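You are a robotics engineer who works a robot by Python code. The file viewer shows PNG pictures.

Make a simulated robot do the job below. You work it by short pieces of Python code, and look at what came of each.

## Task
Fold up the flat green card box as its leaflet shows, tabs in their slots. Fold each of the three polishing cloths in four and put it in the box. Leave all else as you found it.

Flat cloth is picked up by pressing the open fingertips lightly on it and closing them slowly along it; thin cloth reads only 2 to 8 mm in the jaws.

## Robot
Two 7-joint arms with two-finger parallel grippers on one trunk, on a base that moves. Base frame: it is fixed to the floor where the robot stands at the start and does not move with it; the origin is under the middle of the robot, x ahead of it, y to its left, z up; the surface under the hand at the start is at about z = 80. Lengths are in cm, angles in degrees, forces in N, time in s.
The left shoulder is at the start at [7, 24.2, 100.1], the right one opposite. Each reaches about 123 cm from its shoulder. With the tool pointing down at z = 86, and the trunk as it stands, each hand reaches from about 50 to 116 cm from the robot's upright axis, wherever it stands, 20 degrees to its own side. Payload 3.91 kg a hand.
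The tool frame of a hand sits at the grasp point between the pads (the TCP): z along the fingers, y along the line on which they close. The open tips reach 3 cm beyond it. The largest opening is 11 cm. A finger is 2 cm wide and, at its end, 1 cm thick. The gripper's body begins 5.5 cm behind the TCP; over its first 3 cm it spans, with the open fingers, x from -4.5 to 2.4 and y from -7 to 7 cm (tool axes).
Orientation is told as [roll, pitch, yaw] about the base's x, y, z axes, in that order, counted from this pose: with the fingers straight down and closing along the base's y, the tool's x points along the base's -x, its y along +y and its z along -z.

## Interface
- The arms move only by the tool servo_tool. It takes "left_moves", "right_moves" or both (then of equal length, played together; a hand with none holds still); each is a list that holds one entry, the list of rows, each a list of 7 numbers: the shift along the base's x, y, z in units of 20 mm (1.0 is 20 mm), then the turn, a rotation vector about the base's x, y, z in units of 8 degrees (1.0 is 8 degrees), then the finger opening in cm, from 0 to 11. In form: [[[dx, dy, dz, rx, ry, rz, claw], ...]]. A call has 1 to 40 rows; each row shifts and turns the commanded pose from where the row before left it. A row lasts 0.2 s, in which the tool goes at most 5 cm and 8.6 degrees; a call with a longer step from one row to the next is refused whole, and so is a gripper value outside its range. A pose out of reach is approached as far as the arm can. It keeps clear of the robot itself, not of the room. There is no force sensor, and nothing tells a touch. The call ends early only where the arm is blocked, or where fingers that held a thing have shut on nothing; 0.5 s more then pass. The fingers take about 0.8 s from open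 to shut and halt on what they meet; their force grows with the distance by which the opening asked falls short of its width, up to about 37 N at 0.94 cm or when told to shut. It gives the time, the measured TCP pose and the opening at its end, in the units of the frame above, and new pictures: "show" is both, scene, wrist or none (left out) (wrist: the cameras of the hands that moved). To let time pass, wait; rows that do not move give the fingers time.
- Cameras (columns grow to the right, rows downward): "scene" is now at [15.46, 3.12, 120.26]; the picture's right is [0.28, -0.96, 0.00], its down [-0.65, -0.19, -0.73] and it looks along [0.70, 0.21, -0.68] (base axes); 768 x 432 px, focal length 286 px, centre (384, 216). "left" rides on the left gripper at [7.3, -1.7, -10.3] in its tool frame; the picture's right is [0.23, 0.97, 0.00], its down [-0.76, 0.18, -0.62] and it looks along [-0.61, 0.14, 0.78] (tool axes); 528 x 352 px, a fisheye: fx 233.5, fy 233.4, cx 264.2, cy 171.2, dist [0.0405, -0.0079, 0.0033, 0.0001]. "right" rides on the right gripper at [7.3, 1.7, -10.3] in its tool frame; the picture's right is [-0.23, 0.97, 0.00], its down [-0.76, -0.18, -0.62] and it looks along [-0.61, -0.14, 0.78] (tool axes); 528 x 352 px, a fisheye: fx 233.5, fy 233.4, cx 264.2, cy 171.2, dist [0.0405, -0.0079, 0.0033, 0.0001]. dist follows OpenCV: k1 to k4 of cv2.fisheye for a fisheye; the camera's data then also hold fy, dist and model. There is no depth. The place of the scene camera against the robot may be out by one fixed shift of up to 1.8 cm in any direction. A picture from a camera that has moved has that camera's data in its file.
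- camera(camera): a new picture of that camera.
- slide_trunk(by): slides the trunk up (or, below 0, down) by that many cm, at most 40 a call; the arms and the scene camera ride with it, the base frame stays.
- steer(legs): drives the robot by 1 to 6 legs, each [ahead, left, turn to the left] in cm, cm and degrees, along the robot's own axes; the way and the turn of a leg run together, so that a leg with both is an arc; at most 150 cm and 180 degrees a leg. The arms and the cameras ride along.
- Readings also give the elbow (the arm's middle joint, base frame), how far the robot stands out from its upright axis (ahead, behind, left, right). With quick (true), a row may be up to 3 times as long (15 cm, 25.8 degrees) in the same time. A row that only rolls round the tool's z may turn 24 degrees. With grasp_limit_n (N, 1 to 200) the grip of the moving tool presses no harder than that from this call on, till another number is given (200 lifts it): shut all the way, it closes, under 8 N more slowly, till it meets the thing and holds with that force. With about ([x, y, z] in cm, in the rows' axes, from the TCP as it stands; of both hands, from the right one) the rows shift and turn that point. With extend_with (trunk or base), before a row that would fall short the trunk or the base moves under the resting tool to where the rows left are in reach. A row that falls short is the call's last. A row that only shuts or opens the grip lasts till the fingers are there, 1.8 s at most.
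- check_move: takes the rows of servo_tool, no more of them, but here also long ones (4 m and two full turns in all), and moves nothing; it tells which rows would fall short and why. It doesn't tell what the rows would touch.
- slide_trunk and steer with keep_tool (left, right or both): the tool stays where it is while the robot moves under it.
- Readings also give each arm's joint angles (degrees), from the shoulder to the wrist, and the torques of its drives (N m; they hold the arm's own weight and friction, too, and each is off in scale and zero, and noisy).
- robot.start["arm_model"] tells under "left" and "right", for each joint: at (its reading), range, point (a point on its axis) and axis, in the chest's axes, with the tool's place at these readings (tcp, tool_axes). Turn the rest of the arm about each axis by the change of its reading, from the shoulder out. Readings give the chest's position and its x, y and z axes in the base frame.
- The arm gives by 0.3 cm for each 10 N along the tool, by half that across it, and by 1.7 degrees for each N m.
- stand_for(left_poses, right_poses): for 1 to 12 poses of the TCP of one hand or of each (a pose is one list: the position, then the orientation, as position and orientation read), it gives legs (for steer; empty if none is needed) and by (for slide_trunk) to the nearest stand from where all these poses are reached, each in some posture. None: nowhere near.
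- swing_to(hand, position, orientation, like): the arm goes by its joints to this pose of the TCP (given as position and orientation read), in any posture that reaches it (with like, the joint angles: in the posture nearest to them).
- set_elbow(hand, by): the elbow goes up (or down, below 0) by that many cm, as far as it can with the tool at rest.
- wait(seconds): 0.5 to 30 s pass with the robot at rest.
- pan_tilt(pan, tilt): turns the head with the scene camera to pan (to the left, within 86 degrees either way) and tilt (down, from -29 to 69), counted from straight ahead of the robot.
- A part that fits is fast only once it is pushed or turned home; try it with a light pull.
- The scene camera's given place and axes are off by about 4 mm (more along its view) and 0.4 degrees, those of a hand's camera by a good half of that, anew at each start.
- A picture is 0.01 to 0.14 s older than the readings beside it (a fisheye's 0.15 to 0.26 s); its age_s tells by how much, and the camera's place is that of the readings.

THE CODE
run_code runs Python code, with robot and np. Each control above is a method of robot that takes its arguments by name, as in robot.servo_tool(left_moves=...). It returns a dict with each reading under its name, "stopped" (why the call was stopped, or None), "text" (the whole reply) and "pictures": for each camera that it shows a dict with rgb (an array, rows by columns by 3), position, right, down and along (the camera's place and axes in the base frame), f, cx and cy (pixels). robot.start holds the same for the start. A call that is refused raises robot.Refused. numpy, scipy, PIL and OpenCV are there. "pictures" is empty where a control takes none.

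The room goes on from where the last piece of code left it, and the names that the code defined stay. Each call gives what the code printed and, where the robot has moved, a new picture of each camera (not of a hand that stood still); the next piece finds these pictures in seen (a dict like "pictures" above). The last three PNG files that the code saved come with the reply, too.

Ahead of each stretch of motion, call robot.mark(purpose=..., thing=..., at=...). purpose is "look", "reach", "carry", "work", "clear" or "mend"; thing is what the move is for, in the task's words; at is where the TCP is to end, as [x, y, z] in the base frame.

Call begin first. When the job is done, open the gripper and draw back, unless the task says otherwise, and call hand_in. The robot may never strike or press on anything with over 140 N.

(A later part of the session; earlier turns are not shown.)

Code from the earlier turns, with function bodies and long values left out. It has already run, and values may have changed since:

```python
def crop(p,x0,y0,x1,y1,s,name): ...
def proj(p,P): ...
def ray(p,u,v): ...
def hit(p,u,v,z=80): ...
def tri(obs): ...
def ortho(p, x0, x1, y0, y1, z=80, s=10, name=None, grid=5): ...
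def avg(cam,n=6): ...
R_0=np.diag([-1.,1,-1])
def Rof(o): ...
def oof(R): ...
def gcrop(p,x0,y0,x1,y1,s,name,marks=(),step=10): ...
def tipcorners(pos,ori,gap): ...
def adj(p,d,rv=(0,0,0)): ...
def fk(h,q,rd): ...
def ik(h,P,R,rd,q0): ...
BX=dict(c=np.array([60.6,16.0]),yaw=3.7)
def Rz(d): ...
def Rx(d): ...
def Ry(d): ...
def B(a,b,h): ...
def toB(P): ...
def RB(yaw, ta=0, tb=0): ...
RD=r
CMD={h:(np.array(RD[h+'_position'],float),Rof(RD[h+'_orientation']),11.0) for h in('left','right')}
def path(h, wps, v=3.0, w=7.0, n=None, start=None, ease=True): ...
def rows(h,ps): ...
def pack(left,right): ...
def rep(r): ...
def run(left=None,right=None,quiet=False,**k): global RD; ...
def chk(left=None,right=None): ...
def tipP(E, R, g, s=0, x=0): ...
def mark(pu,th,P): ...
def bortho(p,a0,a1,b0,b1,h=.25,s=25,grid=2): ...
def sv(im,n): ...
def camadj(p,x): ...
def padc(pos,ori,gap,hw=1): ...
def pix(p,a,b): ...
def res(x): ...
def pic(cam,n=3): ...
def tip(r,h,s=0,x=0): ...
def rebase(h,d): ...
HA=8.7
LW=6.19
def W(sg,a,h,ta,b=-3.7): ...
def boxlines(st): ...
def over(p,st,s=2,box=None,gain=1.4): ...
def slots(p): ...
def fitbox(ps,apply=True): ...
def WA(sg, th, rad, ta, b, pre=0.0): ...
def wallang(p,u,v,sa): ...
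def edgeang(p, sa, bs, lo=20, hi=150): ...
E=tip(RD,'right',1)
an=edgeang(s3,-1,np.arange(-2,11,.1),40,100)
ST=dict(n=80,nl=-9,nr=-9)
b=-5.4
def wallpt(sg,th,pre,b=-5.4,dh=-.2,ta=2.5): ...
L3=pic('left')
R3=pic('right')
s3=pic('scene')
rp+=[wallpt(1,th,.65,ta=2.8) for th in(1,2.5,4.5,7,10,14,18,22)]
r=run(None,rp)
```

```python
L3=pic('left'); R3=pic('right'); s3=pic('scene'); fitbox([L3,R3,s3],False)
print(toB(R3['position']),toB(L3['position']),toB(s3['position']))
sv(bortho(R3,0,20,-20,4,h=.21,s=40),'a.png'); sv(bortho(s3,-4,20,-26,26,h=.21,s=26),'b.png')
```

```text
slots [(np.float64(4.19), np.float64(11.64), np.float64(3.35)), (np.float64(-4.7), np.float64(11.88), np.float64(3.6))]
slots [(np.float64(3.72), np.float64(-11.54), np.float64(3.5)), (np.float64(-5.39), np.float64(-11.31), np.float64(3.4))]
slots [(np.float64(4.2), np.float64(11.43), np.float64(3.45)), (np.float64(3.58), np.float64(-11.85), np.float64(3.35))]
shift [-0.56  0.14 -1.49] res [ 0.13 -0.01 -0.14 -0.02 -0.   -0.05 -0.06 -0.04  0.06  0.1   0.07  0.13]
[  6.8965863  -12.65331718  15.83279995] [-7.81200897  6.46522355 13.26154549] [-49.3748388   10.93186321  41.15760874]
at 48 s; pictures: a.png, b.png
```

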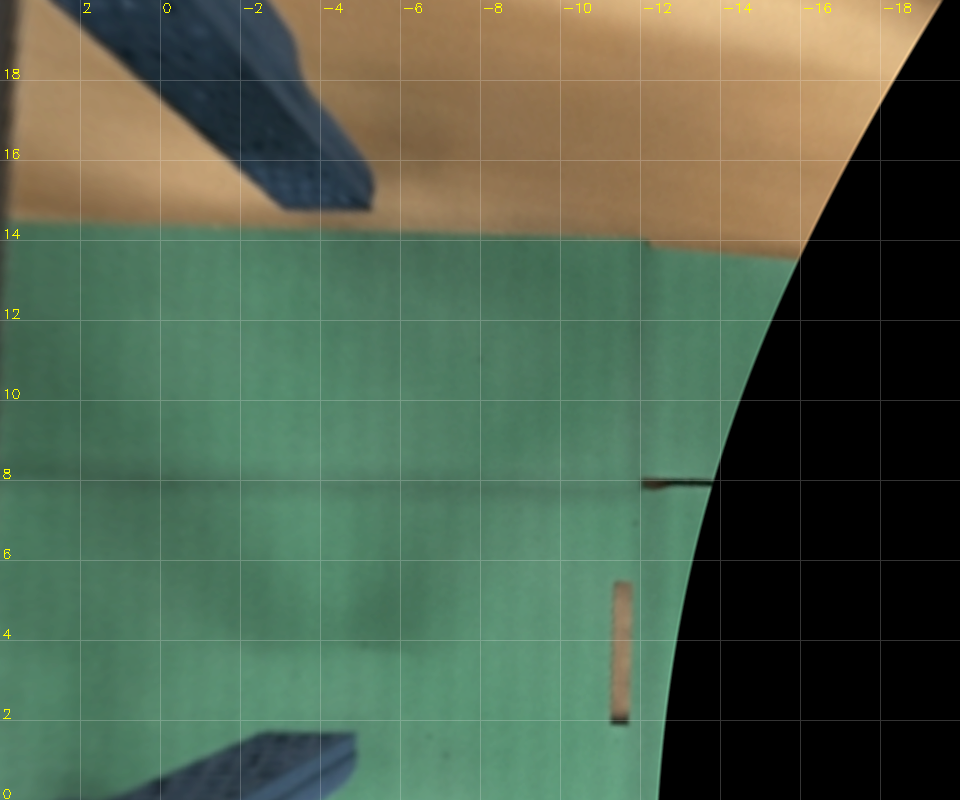

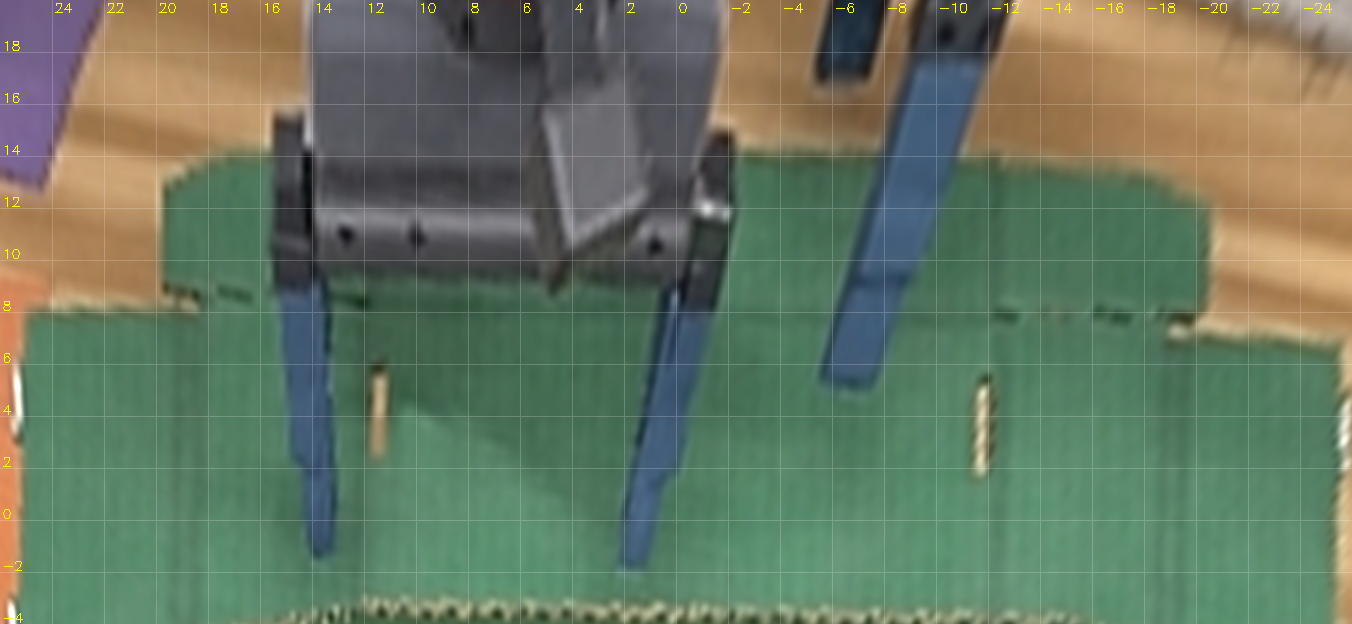

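```python
BX['c']=B(-.52,.14,0)[:2]; BX['yaw']-=1.49
def bite(sg,th,d,b=-5.4,ta=2.8):
    t=np.radians(th); rr=LW-d
    return W(sg,HA+rr*np.cos(t)+.08*np.sin(t),.1+rr*np.sin(t)-.2*np.cos(t),ta,b)
P,R,g=CMD['left']; lp=path('left',[(P+[0,0,-.28],R,g)],n=3)
rp=[W(1,15.0,1.6,2.8),W(1,15.4,.7,2.8),W(1,15.35,.05,2.8),W(1,15.25,-.12,2.8)]
rp=[W(1,a,h,2.8,b) for a,h in((15.0,1.6),(15.4,.7),(15.35,.05),(15.25,-.12),(14.8,-.12))]
rp+=[bite(1,th,d) for th,d in((0,.55),(2,.7),(7,.82),(16,.95),(28,1.02),(40,1.0),(52,.92),(62,.8))]
mark('mend','far long wall of the green card box: lift its edge',rp[-1][0])
r=run(lp,rp); print(tip(r,'right',-1))
```

```text
left at [60.73 24.24 83.26] box [-0.39  7.6   3.21] ori [0.0, 0.1, 10.8] gap 10.88 err [-0.15 -0.01  1.09] [-0.   0.1 -0.7] 
   tq [27.62, -4.77, 6.33, -2.89, -1.52, -0.03, 0.13] q [107.1, 38.6, -106.6, 118.9, 98.7, -78.6, 88.3]
right at [69.54 12.82 88.18] box [ 5.89 -5.38  8.13] ori [2.8, -0.1, 101.9] gap 11.0 err [-0.06  0.01  0.1 ] [0.1 0.  0.1] 
   tq [43.75, 1.55, 21.36, -3.72, -0.01, 0.69, -0.09] q [95.3, 31.6, -88.2, 103.4, 97.6, -94.6, -29.7]
t 50.9 stopped None
[11.24129444 -5.36539465  4.86491283]
at 51 s; pictures: scene, right
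```

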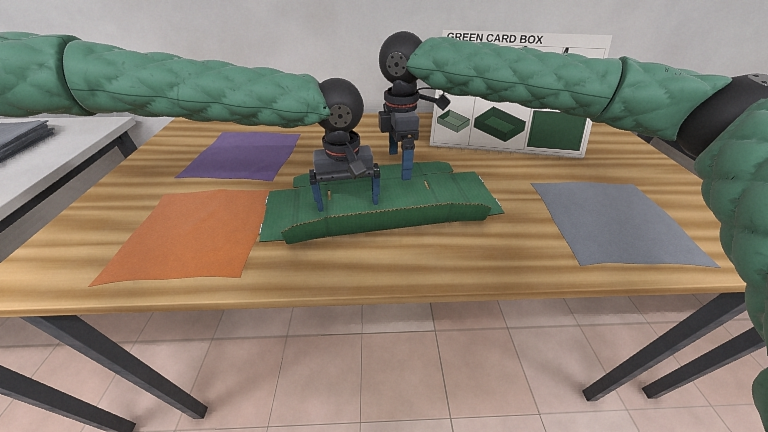

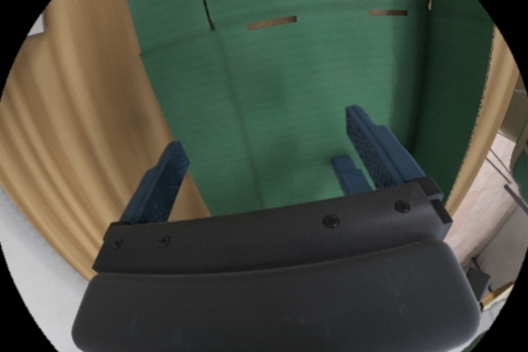

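```python
L3=pic('left'); R3=pic('right'); s3=pic('scene'); fitbox([L3,R3,s3],False)
print(toB(R3['position']),toB(L3['position']),toB(s3['position']))
sv(bortho(R3,0,20,-20,4,h=.21,s=40),'a.png'); sv(bortho(s3,-4,20,-26,26,h=.21,s=26),'b.png')
```

```text
slots [(np.float64(4.22), np.float64(11.51), np.float64(3.3)), (np.float64(-4.58), np.float64(11.82), np.float64(3.45))]
slots [(np.float64(3.34), np.float64(-11.67), np.float64(3.55)), (np.float64(-5.93), np.float64(-11.33), np.float64(3.5))]
slots [(np.float64(4.33), np.float64(11.31), np.float64(3.5)), (np.float64(3.55), np.float64(-11.96), np.float64(3.25))]
shift [-0.73  0.06 -2.62] res [ 0.16 -0.06 -0.2   0.05 -0.02 -0.08  0.09  0.    0.03  0.07 -0.11  0.11]
[  4.50473807 -12.66051567  18.44274007] [-7.52471811  6.08618328 13.24134399] [-49.23274755   9.51103227  40.86760874]
at 51 s; pictures: a.png, b.png
```

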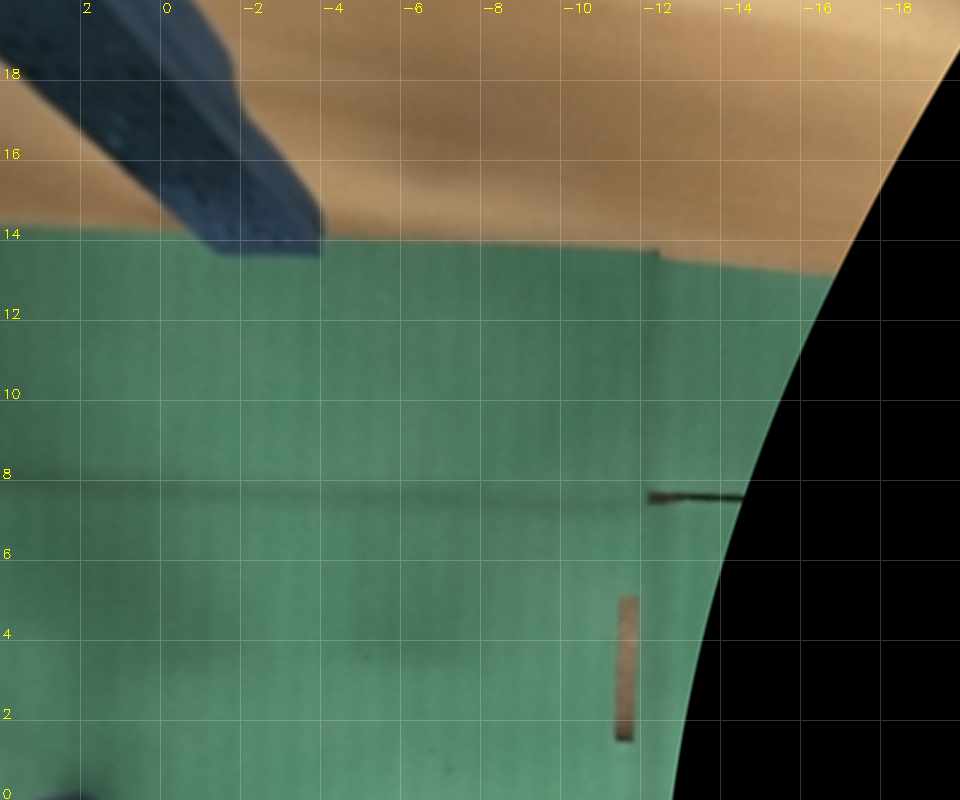

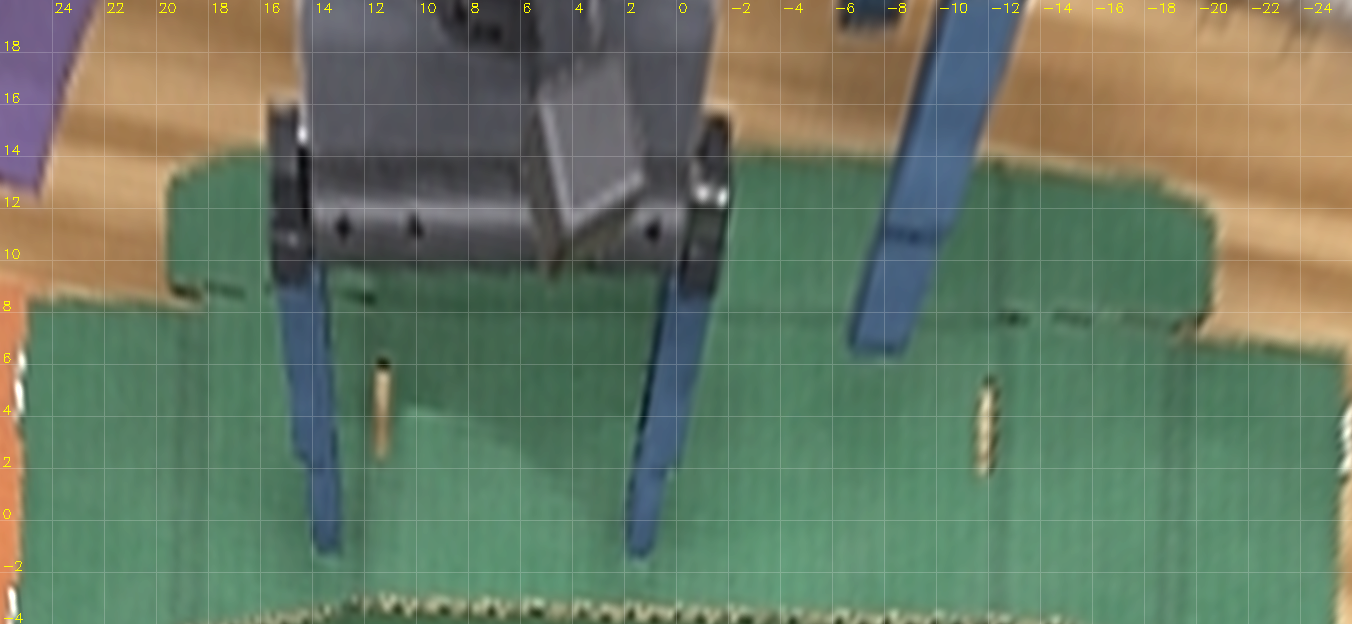

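```python
BX['c']=B(-.72,.08,0)[:2]; BX['yaw']-=2.65
def RW(sg,ta,tb=0,psi=0): return Rz(BX['yaw']+psi)@Ry(sg*ta)@Rx(tb)@Rz(90)@R_0
def padP(P,R,x,up,sg=1,g=11): return (np.array(P)-R@np.array([x,-sg*g/2,3-up]),R,g)
def arcP(th,d,bb,dz=-.2,sg=1):
    t=np.radians(th); return B(sg*(HA+LW*np.cos(t)-d),bb,.1+LW*np.sin(t)+dz)
b1=-4.5; R0w=RW(1,2.8,0,6)
rp=[padP(B(a,b1,h),RW(1,2.8,0,ps),-1,0) for a,h,ps in((13.8,3.8,1.5),(15.2,2.0,3.5),(15.45,.7,5.5),(15.35,.05,6),(15.25,-.12,6),(14.85,-.12,6))]
for th,d,tb in((0,.5,0),(2,.6,0),(6,.66,3),(11,.72,10),(14,.77,17.5),(16,.82,25)): rp.append(padP(arcP(th,d,b1),RW(1,2.8,tb,6),-1,0))
up=2*np.tan(np.radians(25)); b2=b1-2/np.cos(np.radians(25))
rp.append(padP(arcP(16.5,.87,b2),RW(1,4,25,0),1,up))
for th,d,ta,tb,ps in((18,.9,8,25,-5),(23,.9,15,24,-5),(30,.88,21,20,-4),(38,.85,24,13,-3),(47,.85,24,6,-1),(55,.85,22,0,0)):
    rp.append(padP(arcP(th,d,b2),RW(1,ta,tb,ps),1,up))
print(np.round(np.linalg.norm(np.array(rows('right',rp))[:,3:6],axis=1)*8,1))
chk(None,rp)
```

```text
[1.2 2.  2.  0.5 0.  0.  0.  0.  3.  7.  7.5 7.5 6.1 6.4 7.1 7.4 8.  8.
 6.8]
every row is in reach
at 51 s; pictures: scene
```

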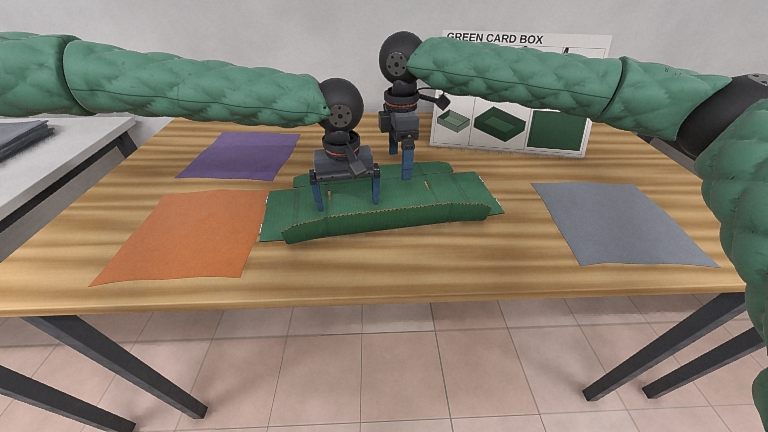

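```python
rp=[padP(B(a,b1,h),RW(1,2.8,0,ps),-1,0) for a,h,ps in((13.8,3.8,1.5),(15.2,2.0,3.5),(15.45,.7,5.5),(15.35,.05,6),(15.25,-.12,6),(14.85,-.12,6))]
for th,d,tb in((0,.5,0),(1.5,.6,0),(4.5,.66,1.5),(8,.72,5),(11,.77,9),(13,.81,13.5),(14.5,.85,18),(15.5,.88,22),(16,.9,25)): rp.append(padP(arcP(th,d,b1),RW(1,2.8,tb,6),-1,0))
rp.append(padP(arcP(16,.85,b2),RW(1,3.5,25,1.5),1,up))
rp.append(padP(arcP(16.5,.98,b2),RW(1,5,25,-2),1,up))
rp.append(padP(arcP(17.5,1.0,b2),RW(1,8,25,-4),1,up))
mark('mend','far long wall of the green card box: lift its edge, pad deeper under it',rp[-1][0])
r=run(None,rp); print(tip(r,'right',-1,-1),tip(r,'right',-1,1))
p=pic('right',2); gcrop(p,110,90,270,230,7,'a.png')
```

```text
left at [60.72 24.23 83.26] box [-0.03  7.52  3.21] ori [0.0, 0.1, 10.5] gap 10.88 err [-0.16 -0.02  1.09] [-0.   0.1 -1. ] 
   tq [28.56, -6.56, 5.89, -3.52, -1.8, 0.5, 0.16] q [106.9, 38.6, -106.7, 119.0, 98.5, -78.5, 88.1]
right at [71.38 11.87 84.9 ] box [ 8.52 -6.38  4.85] ori [8.9, -24.7, 91.4] gap 11.0 err [ 0.04 -0.06  0.05] [-0.   0.1 -0. ] 
   tq [41.27, 1.92, 24.6, 2.18, 0.05, 1.09, -0.08] q [84.7, 37.8, -80.4, 101.2, 106.5, -79.7, -31.1]
t 55.1 stopped None
[13.787165   -4.57022063  1.80210214] [13.54156622 -6.37056218  0.96636799]
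at 55 s; pictures: scene, right, a.png
```

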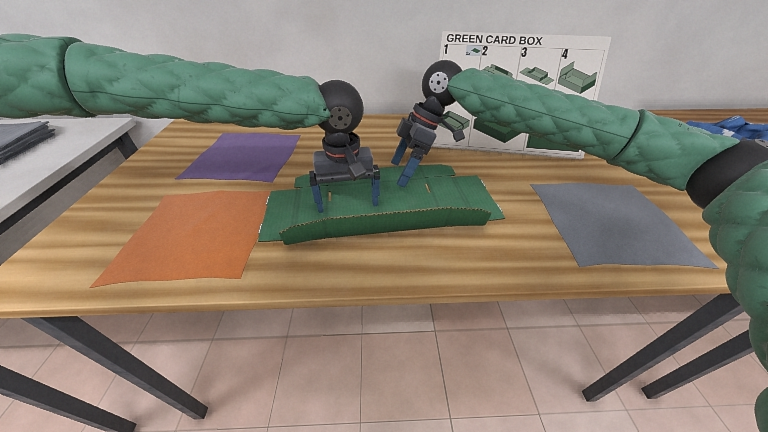

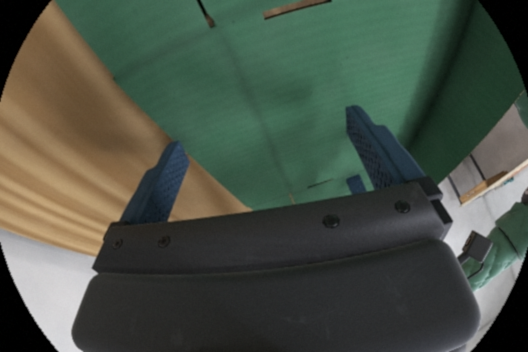

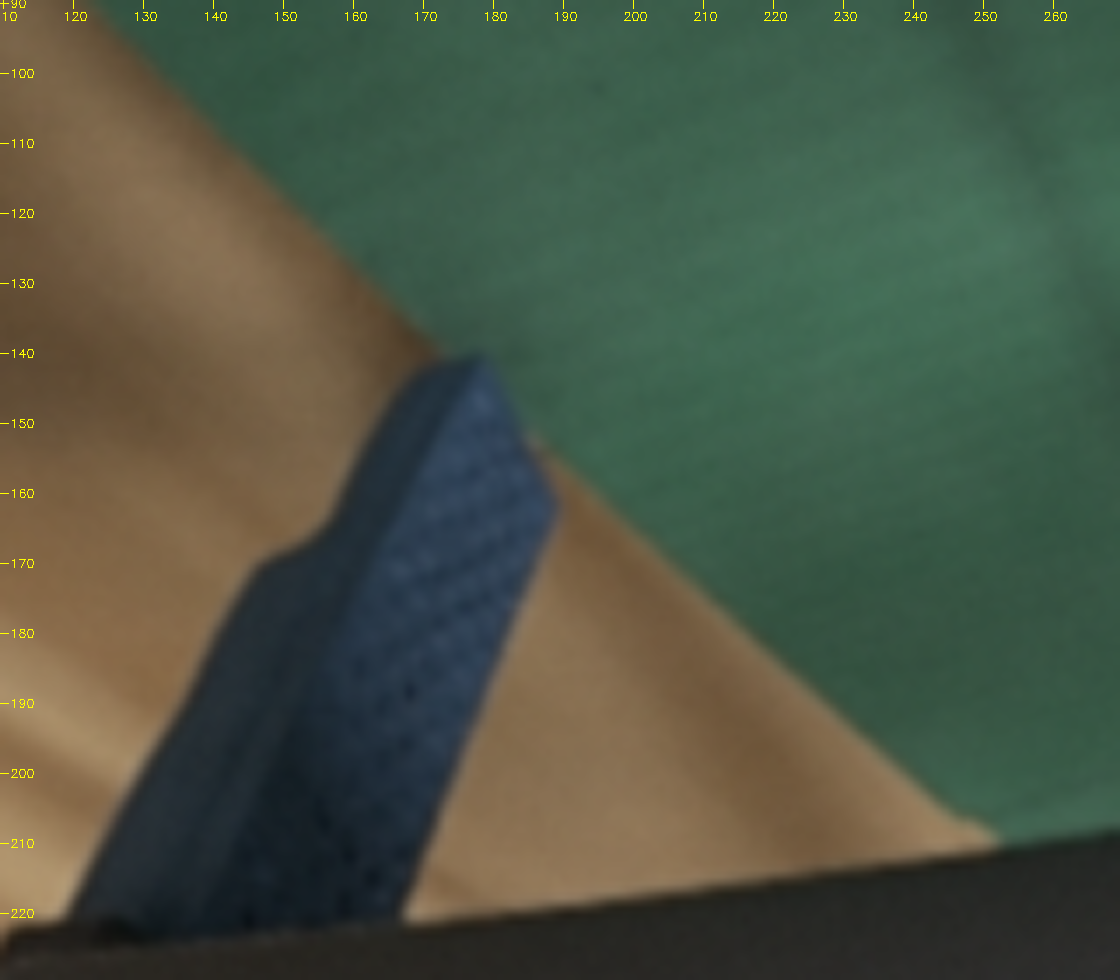

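```python
L3=pic('left'); R3=pic('right'); s3=pic('scene'); fitbox([L3,R3,s3],False)
print(toB(R3['position']),toB(L3['position']),toB(s3['position']))
sv(bortho(R3,0,20,-20,14,h=.21,s=40),'a.png'); sv(bortho(s3,-4,20,-26,26,h=.21,s=26),'b.png')
```

```text
slots [(np.float64(4.38), np.float64(11.57), np.float64(3.3)), (np.float64(-4.51), np.float64(11.79), np.float64(3.55))]
slots [(np.float64(4.15), np.float64(-11.63), np.float64(3.4))]
slots [(np.float64(4.48), np.float64(11.34), np.float64(3.5)), (np.float64(4.01), np.float64(-11.92), np.float64(3.35))]
shift [-0.27  0.03 -1.05] res [ 0.15 -0.02 -0.13 -0.07 -0.05 -0.03  0.02  0.11  0.05  0.13]
[  6.75161622 -17.21867348  11.26465929] [-7.0797148   5.71507151 13.25118935] [-48.89341054   7.13689029  41.18760874]
at 55 s; pictures: a.png, b.png
```

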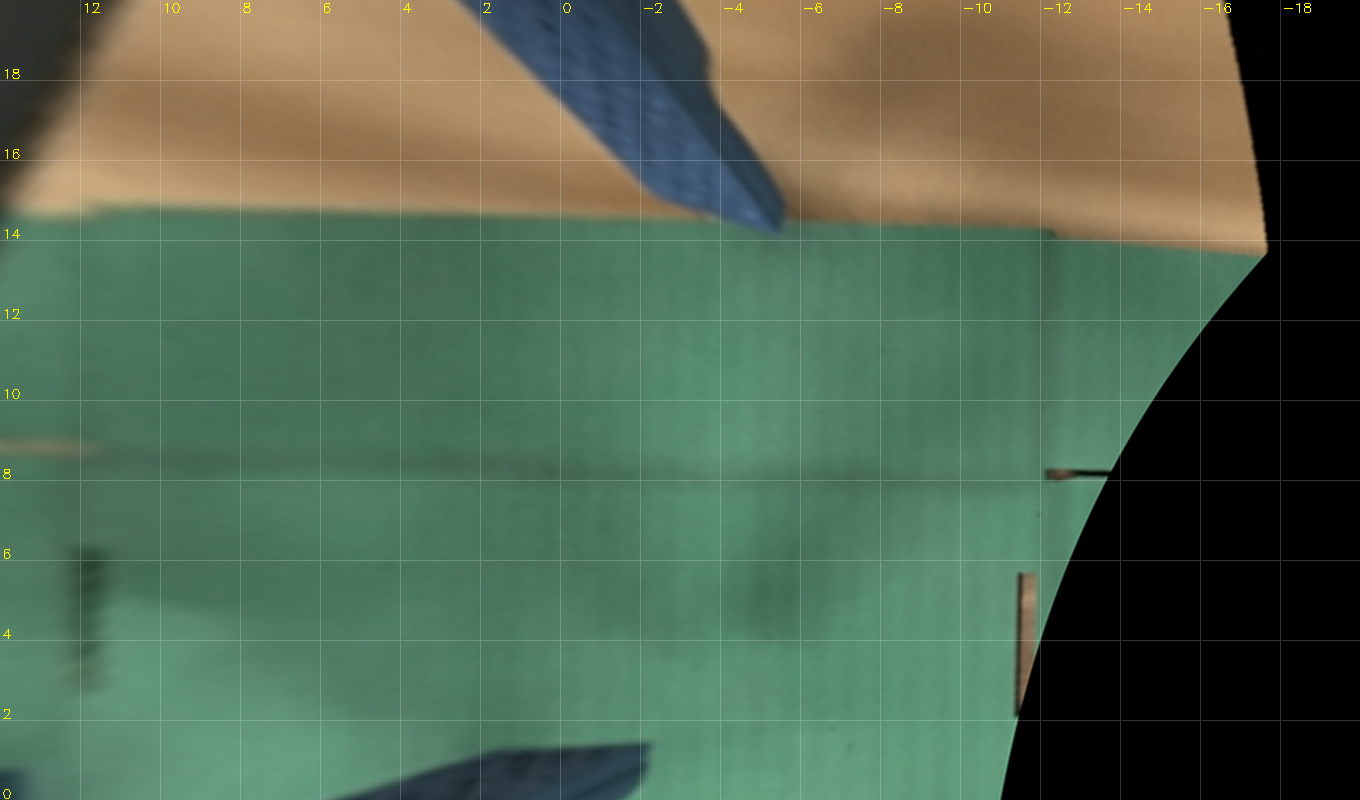

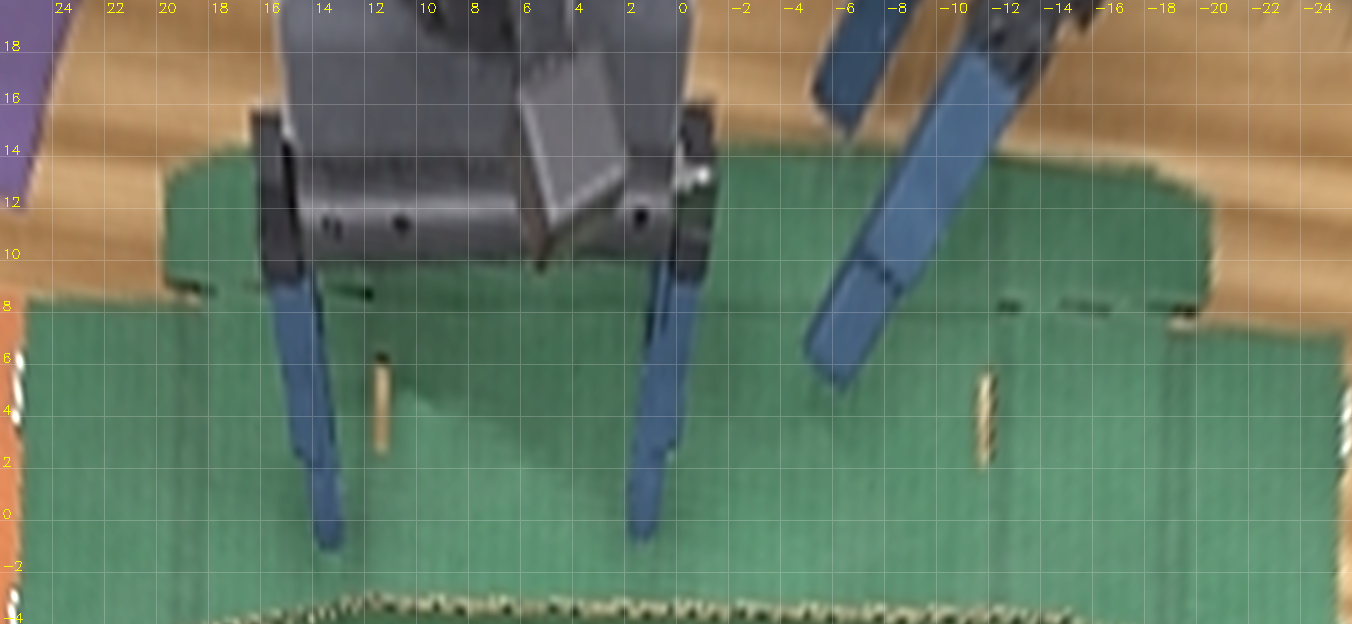

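```python
BX['c']=B(-.27,.04,0)[:2]; BX['yaw']-=1.1; print(BX)
print(edgeang(s3,-1,np.arange(-2,11,.1),40,100))
sv(over(s3,ST,5,(245,140,525,270)),'a.png')
for ta in(35,40,45,50):
    P,R,g=W(1,16.2,.9,ta,-5.6); q,e,pts=ik('right',P,R,RD,np.array(RD['right_joint angles'])); print(ta,np.round(q),round(e,2),np.round(pts[[3,5]]),np.round(P+R@[9,1.7,-11],1))
    chk(None,path('right',[W(1,15.5,2.2,15,-5.6),(P,R,g)]))
```

```text
{'c': array([61.67487618, 16.80479991]), 'yaw': np.float64(8.06821709837739)}
(np.float64(78.5), np.float32(3.6))
35 [  90.   21.  -88.   75.  117. -115.  -37.] 0.0 [[ 55. -24. 100.]
 [ 87.  15. 102.]] [81.9  4.9 96.5]
every row is in reach
40 [  94.   19.  -95.   72.  124. -115.  -39.] 0.0 [[ 55. -22. 103.]
 [ 88.  15. 101.]] [83.2  5.1 96.3]
every row is in reach
45 [  98.   16. -104.   68.  133. -115.  -43.] 0.0 [[ 55. -20. 107.]
 [ 90.  15. 100.]] [84.5  5.3 95.9]
every row is in reach
50 [ 103.   13. -116.   64.  143. -115.  -49.] 0.01 [[ 55. -17. 111.]
 [ 92.  15.  99.]] [85.8  5.5 95.5]
every row is in reach
at 55 s; pictures: scene, a.png
```

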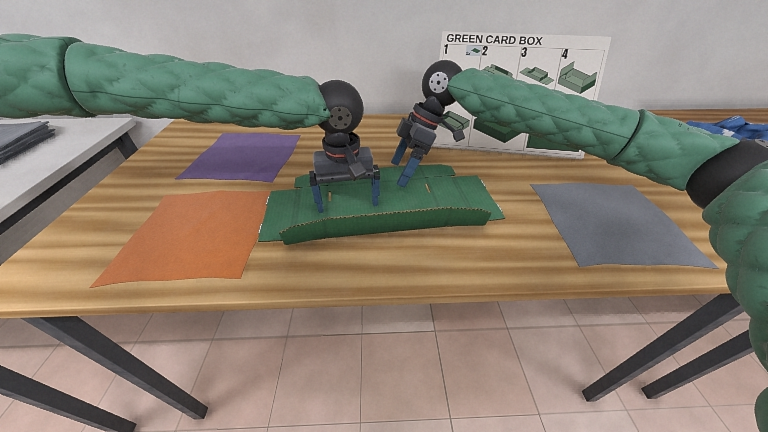

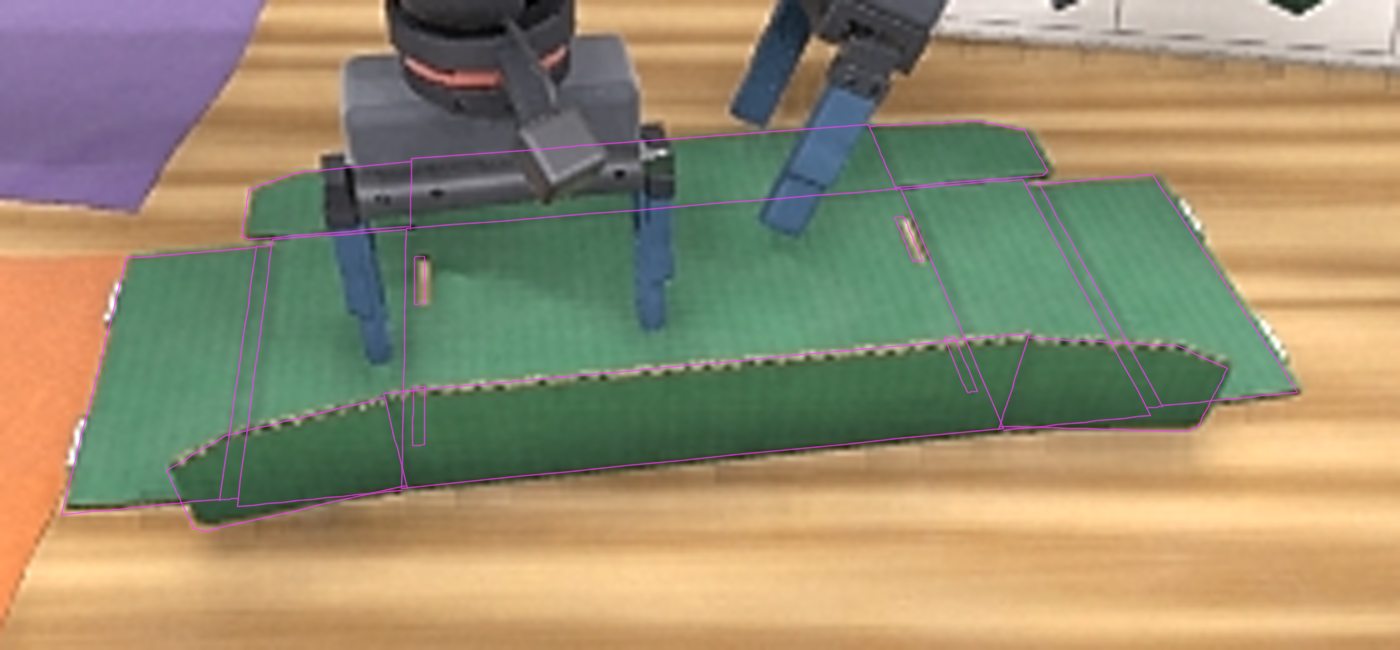

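```python
Rr=RW(1,42,15,0)
rp=path('right',[padP(B(15.2,-6.5,1.2),RW(1,16,23,-3),1,0),padP(B(16.3,-6.6,.85),Rr,1,0)],n=11)
q,e,pts=ik('right',*rp[-1][:2],RD,np.array(RD['right_joint angles'])); print(np.round(q),np.round(pts[[3,5]]))
RL=RB(0)
lp=path('left',[tipP(B(-.8,7.5,3.0),RL,11),tipP(B(-5,7.5,7.2),RL,11),tipP(B(-9.3,7.5,7.2),RL,11),tipP(B(-10.1,7.5,6.4),RL,11)],v=2.6)
lp+=[tipP(B(-8.7-6.2*np.cos(t)-.2,7.5,.1+6.2*np.sin(t)-.05),RL,11) for t in np.radians([76,72,67,62,58])]
chk(lp,rp)
mark('mend','green card box: tip it by its near wall so that the far edge rises',lp[-1][0])
r=run(lp,rp)
```

```text
[  86.   23.  -83.   72.  126. -112.  -33.] [[ 54. -26.  97.]
 [ 90.   9. 101.]]
every row is in reach
left at [48.49 22.65 88.6 ] box [-12.23   7.64   8.55] ori [-0.5, 0.1, 8.0] gap 10.9 err [-0.07  0.13  0.24] [-0.5  0.  -0.1] 
   tq [34.73, -7.68, 13.06, -3.0, -0.73, -0.31, -0.4] q [112.6, 39.5, -103.0, 132.9, 103.4, -79.2, 98.1]
right at [76.76 12.45 86.99] box [14.32 -6.43  6.94] ori [43.1, -11.1, 87.8] gap 11.0 err [ 0.   -0.02  0.06] [ 0.   0.1 -0.1] 
   tq [48.42, 0.96, 21.9, 0.24, 0.28, 0.52, -0.13] q [89.1, 24.1, -86.8, 74.4, 129.7, -109.3, -33.8]
t 57.9 stopped None
at 58 s; pictures: scene, right, left
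```

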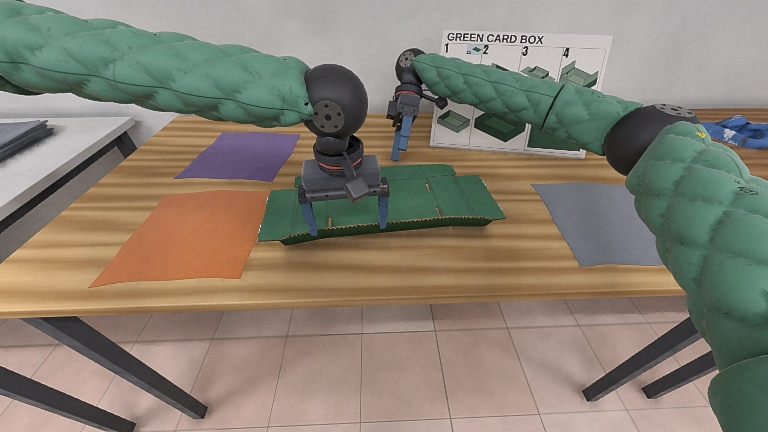

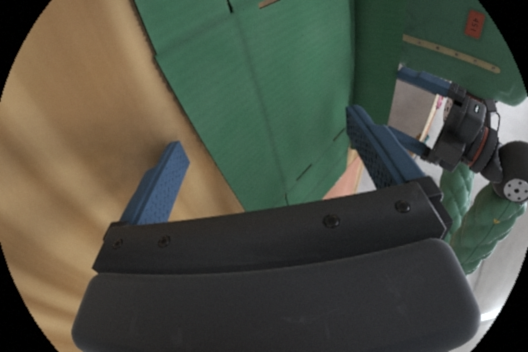

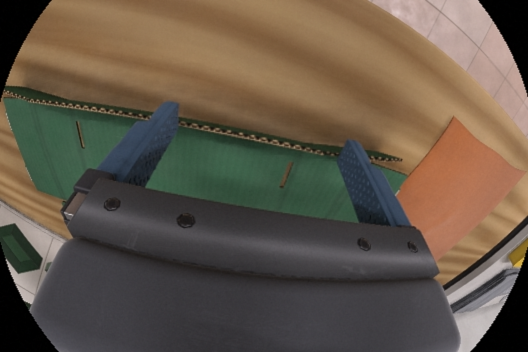

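```python
L3=pic('left'); R3=pic('right'); s3=pic('scene')
st=dict(ST,n=60)
sv(over(R3,st),'a.png'); sv(over(s3,st,5,(245,140,525,270)),'b.png'); sv(over(L3,st),'c.png')
```

```text
at 58 s; pictures: a.png, b.png, c.png
```

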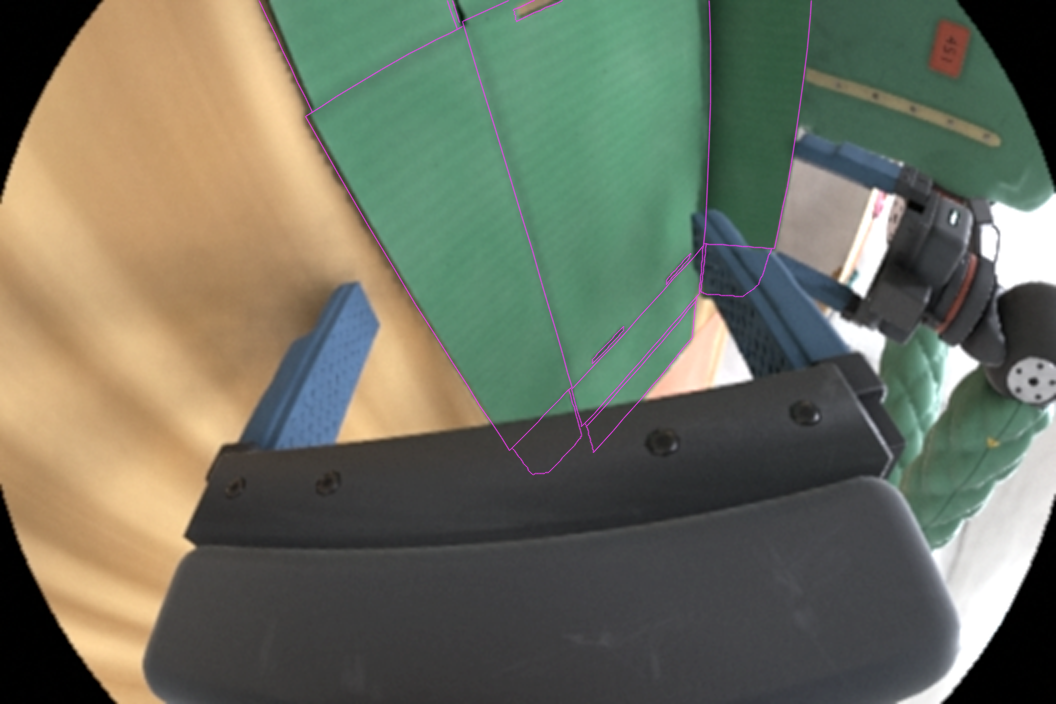

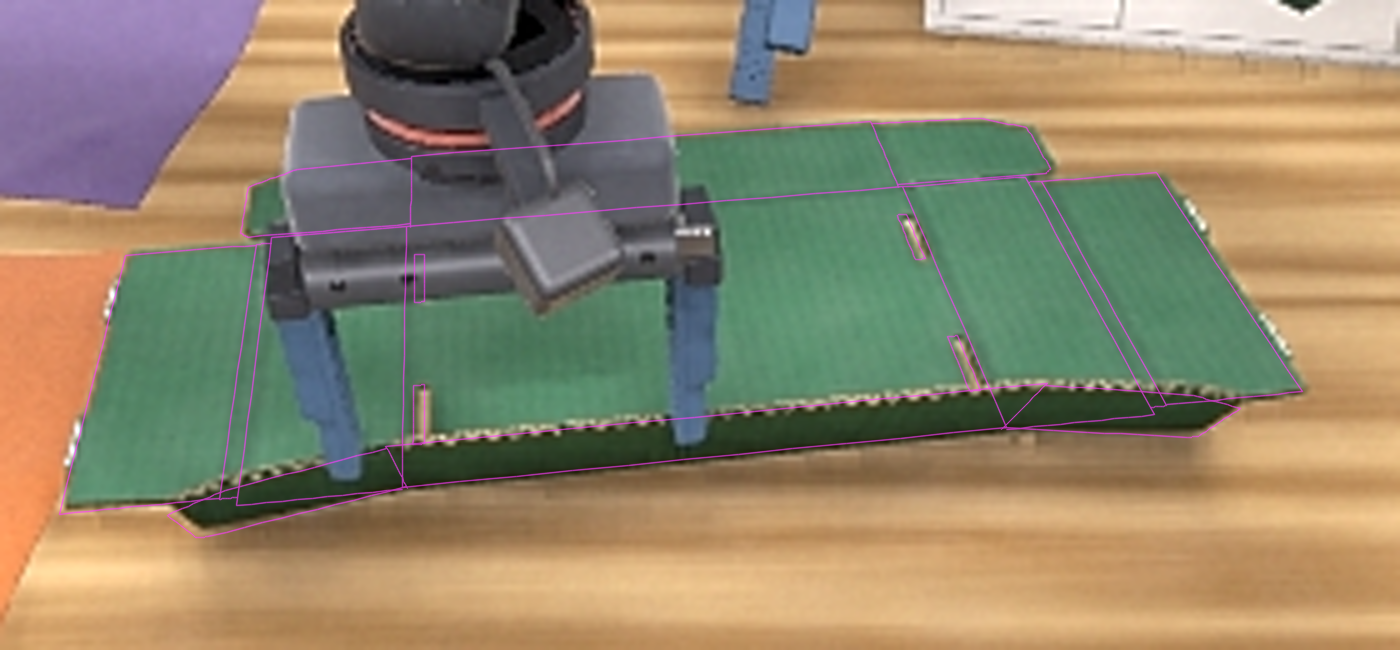

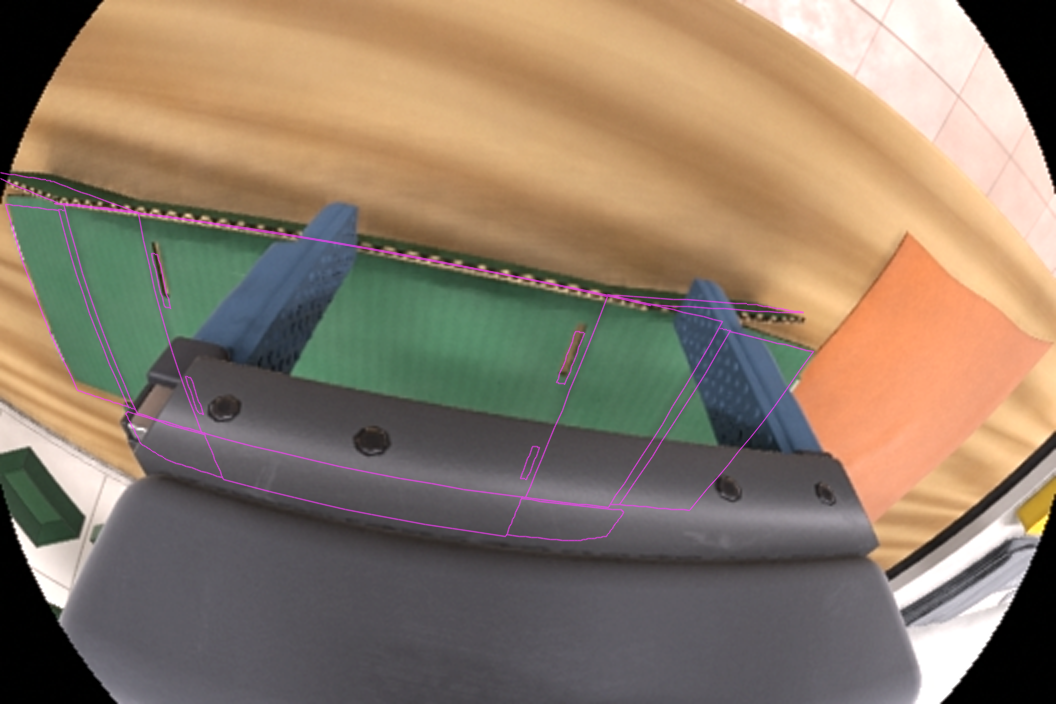

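```python
lp=[tipP(B(-8.7-6.2*np.cos(t)-.2,7.5,.1+6.2*np.sin(t)+.06),RL,11) for t in np.radians([55,50,46,43])]
mark('mend','green card box: tip it by its near wall so that the far edge rises',lp[-1][0])
r=run(lp,None)
L3=pic('left'); R3=pic('right'); s3=pic('scene')
st=dict(ST,n=44)
sv(over(R3,st),'a.png'); sv(over(s3,st,5,(245,140,525,270)),'b.png')
```

```text
left at [47.34 22.43 87.59] box [-13.4    7.58   7.54] ori [-0.3, 0.1, 8.0] gap 10.9 err [0.02 0.08 0.15] [-0.3  0.1 -0.1] 
   tq [36.14, -6.49, 13.64, -2.49, -0.59, -0.46, -0.23] q [112.0, 39.1, -103.3, 134.3, 102.4, -78.7, 99.9]
right at [76.79 12.44 86.94] box [14.35 -6.44  6.89] ori [43.1, -11.1, 87.8] gap 11.0 err [ 0.03 -0.03  0.01] [ 0.   0.1 -0.1] 
   tq [48.79, -0.17, 21.77, 2.71, 0.49, 0.48, -0.1] q [89.1, 24.1, -86.8, 74.4, 129.7, -109.2, -33.8]
t 59.0 stopped None
at 59 s; pictures: scene, left, a.png, b.png
```

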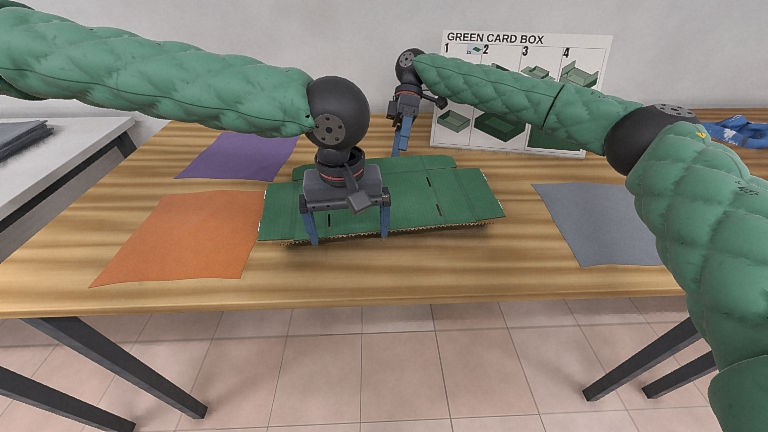

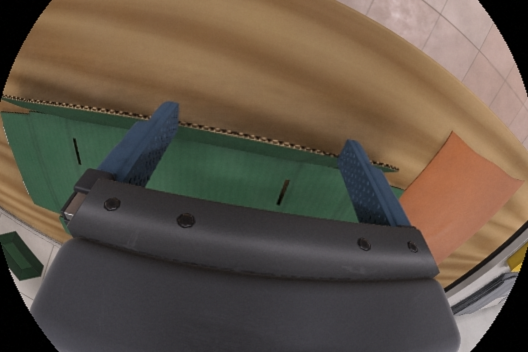

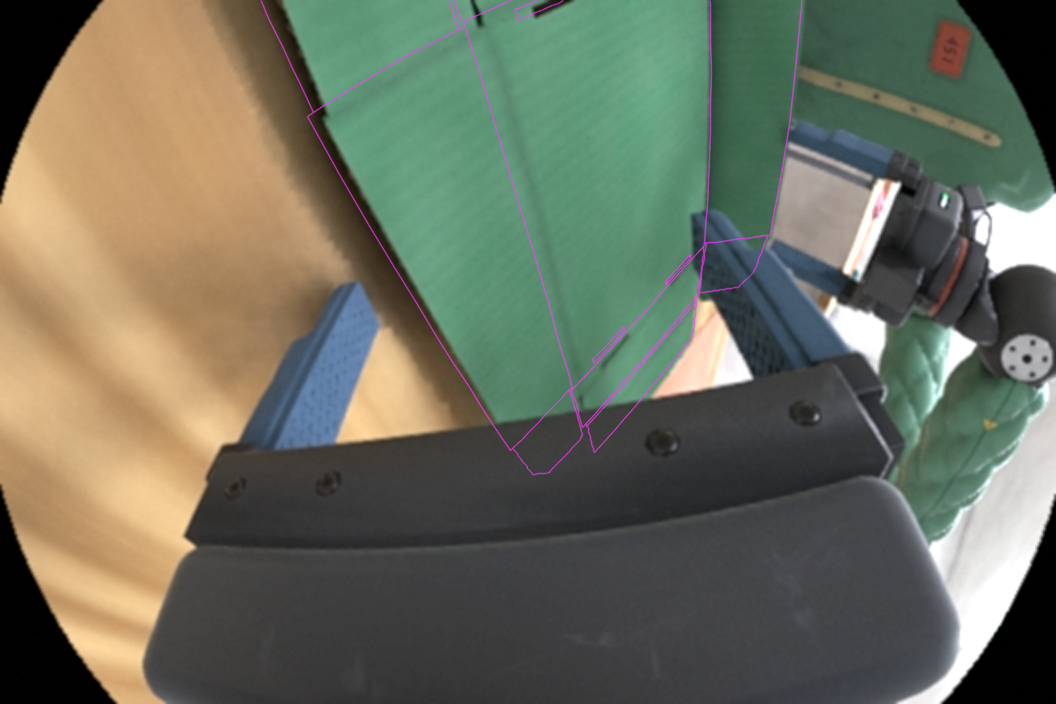

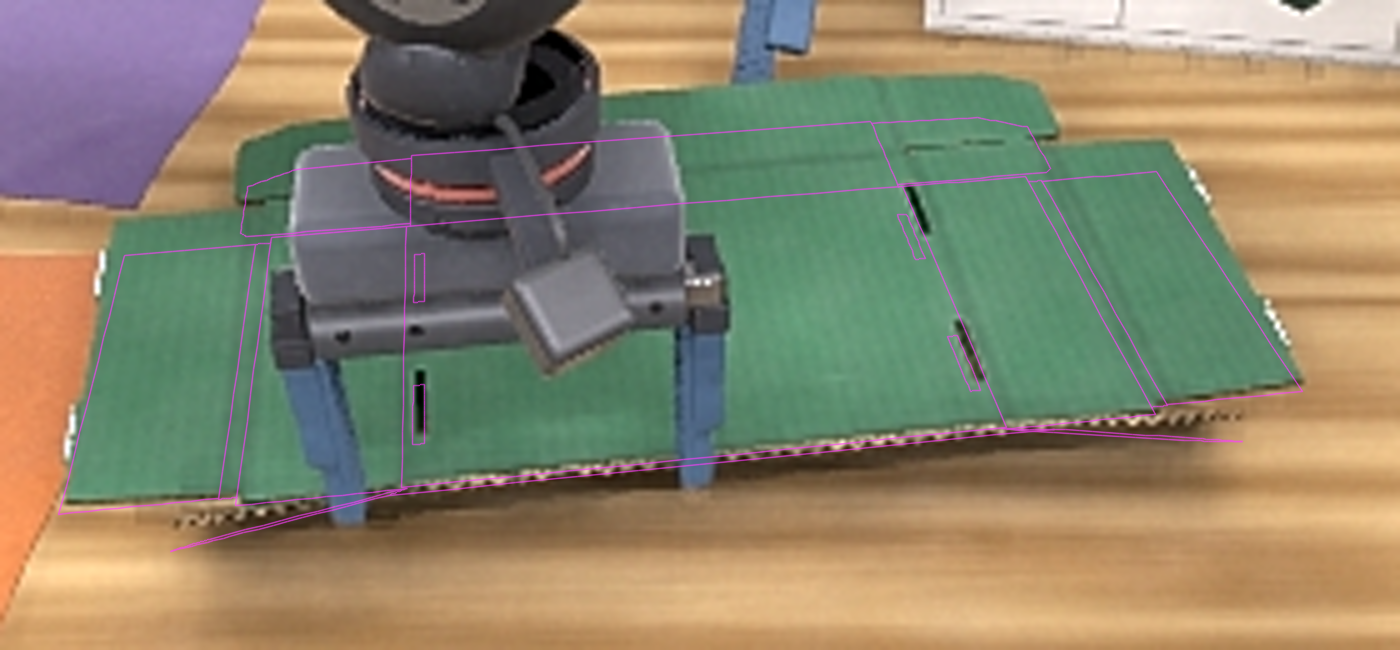

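```python
X,e=tri([(R3,163.3,59),(s3,873/5+245-.5,75/5+140-.5)]); print(toB(X),e)
print(tip(RD,'right',-1,1),tip(RD,'right',1,1))
```

```text
[ 15.13647094 -12.23913793   2.66701338] [array([0.8, 3.8]), array([0.7, 0.2])]
[16.31670378 -6.63220129  0.8602659 ] [ 8.15561869 -6.62430643  8.23567286]
at 59 s; pictures: none, as the robot has not moved
```

```python
rp=path('right',[padP(B(13.45,-6.6,.85),Rr,1,0)],n=4)
lp=[CMD['left']]*4+path('left',[tipP(B(-12.4,7.5,6.2),RL,11),tipP(B(-10,7.5,7.4),RL,11),tipP(B(-4.5,7.5,7.0),RL,11),tipP(B(0,7.5,2.6),RL,11),tipP(B(0,7.5,1.0),RL,11)],v=2.8)
lp+=[tipP(B(0,7.5,h),RL,11) for h in(.4,-.2,-.7)]
mark('mend','far long wall of the green card box: finger under it, floor pressed down again',rp[-1][0])
r=run(lp,rp)
L3=pic('left'); R3=pic('right'); s3=pic('scene'); fitbox([L3,R3,s3])
st=dict(ST,f=20)
sv(over(R3,st),'a.png'); sv(over(s3,st,5,(245,140,525,270)),'b.png'); print(edgeang(s3,-1,np.arange(-2,11,.1),40,100))
```

```text
left at [60.65 24.28 83.26] box [0.03 7.55 3.21] ori [0.0, -0.2, 7.8] gap 10.9 err [0.03 0.05 0.91] [ 0.  -0.2 -0.3] 
   tq [28.36, -7.44, 7.68, 1.2, -0.19, 0.21, -0.1] q [107.0, 38.8, -106.4, 119.5, 98.1, -78.6, 85.8]
right at [73.91 12.   86.83] box [11.44 -6.47  6.78] ori [43.2, -11.0, 87.7] gap 11.0 err [-0.03 -0.07 -0.1 ] [-0.1  0.2 -0.2] 
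   tq [52.32, -0.4, 24.7, 1.07, 1.3, 0.37, -0.1] q [88.4, 26.6, -86.1, 79.9, 130.1, -107.6, -30.9]
t 62.3 stopped None
slots [(np.float64(4.54), np.float64(11.59), np.float64(3.25)), (np.float64(-4.49), np.float64(11.71), np.float64(3.55))]
slots [(np.float64(4.38), np.float64(-11.61), np.float64(3.3))]
slots [(np.float64(4.59), np.float64(11.37), np.float64(3.4)), (np.float64(4.48), np.float64(-11.91), np.float64(3.25))]
shift [-0.08  0.   -0.57] res [ 0.08 -0.02 -0.06 -0.05  0.   -0.04  0.01  0.1  -0.05  0.13]
{'c': array([61.59059855, 16.79701656]), 'yaw': np.float64(7.494657500100453)}
(np.float64(62.5), np.float32(6.7))
at 62 s; pictures: scene, right, left, a.png, b.png
```

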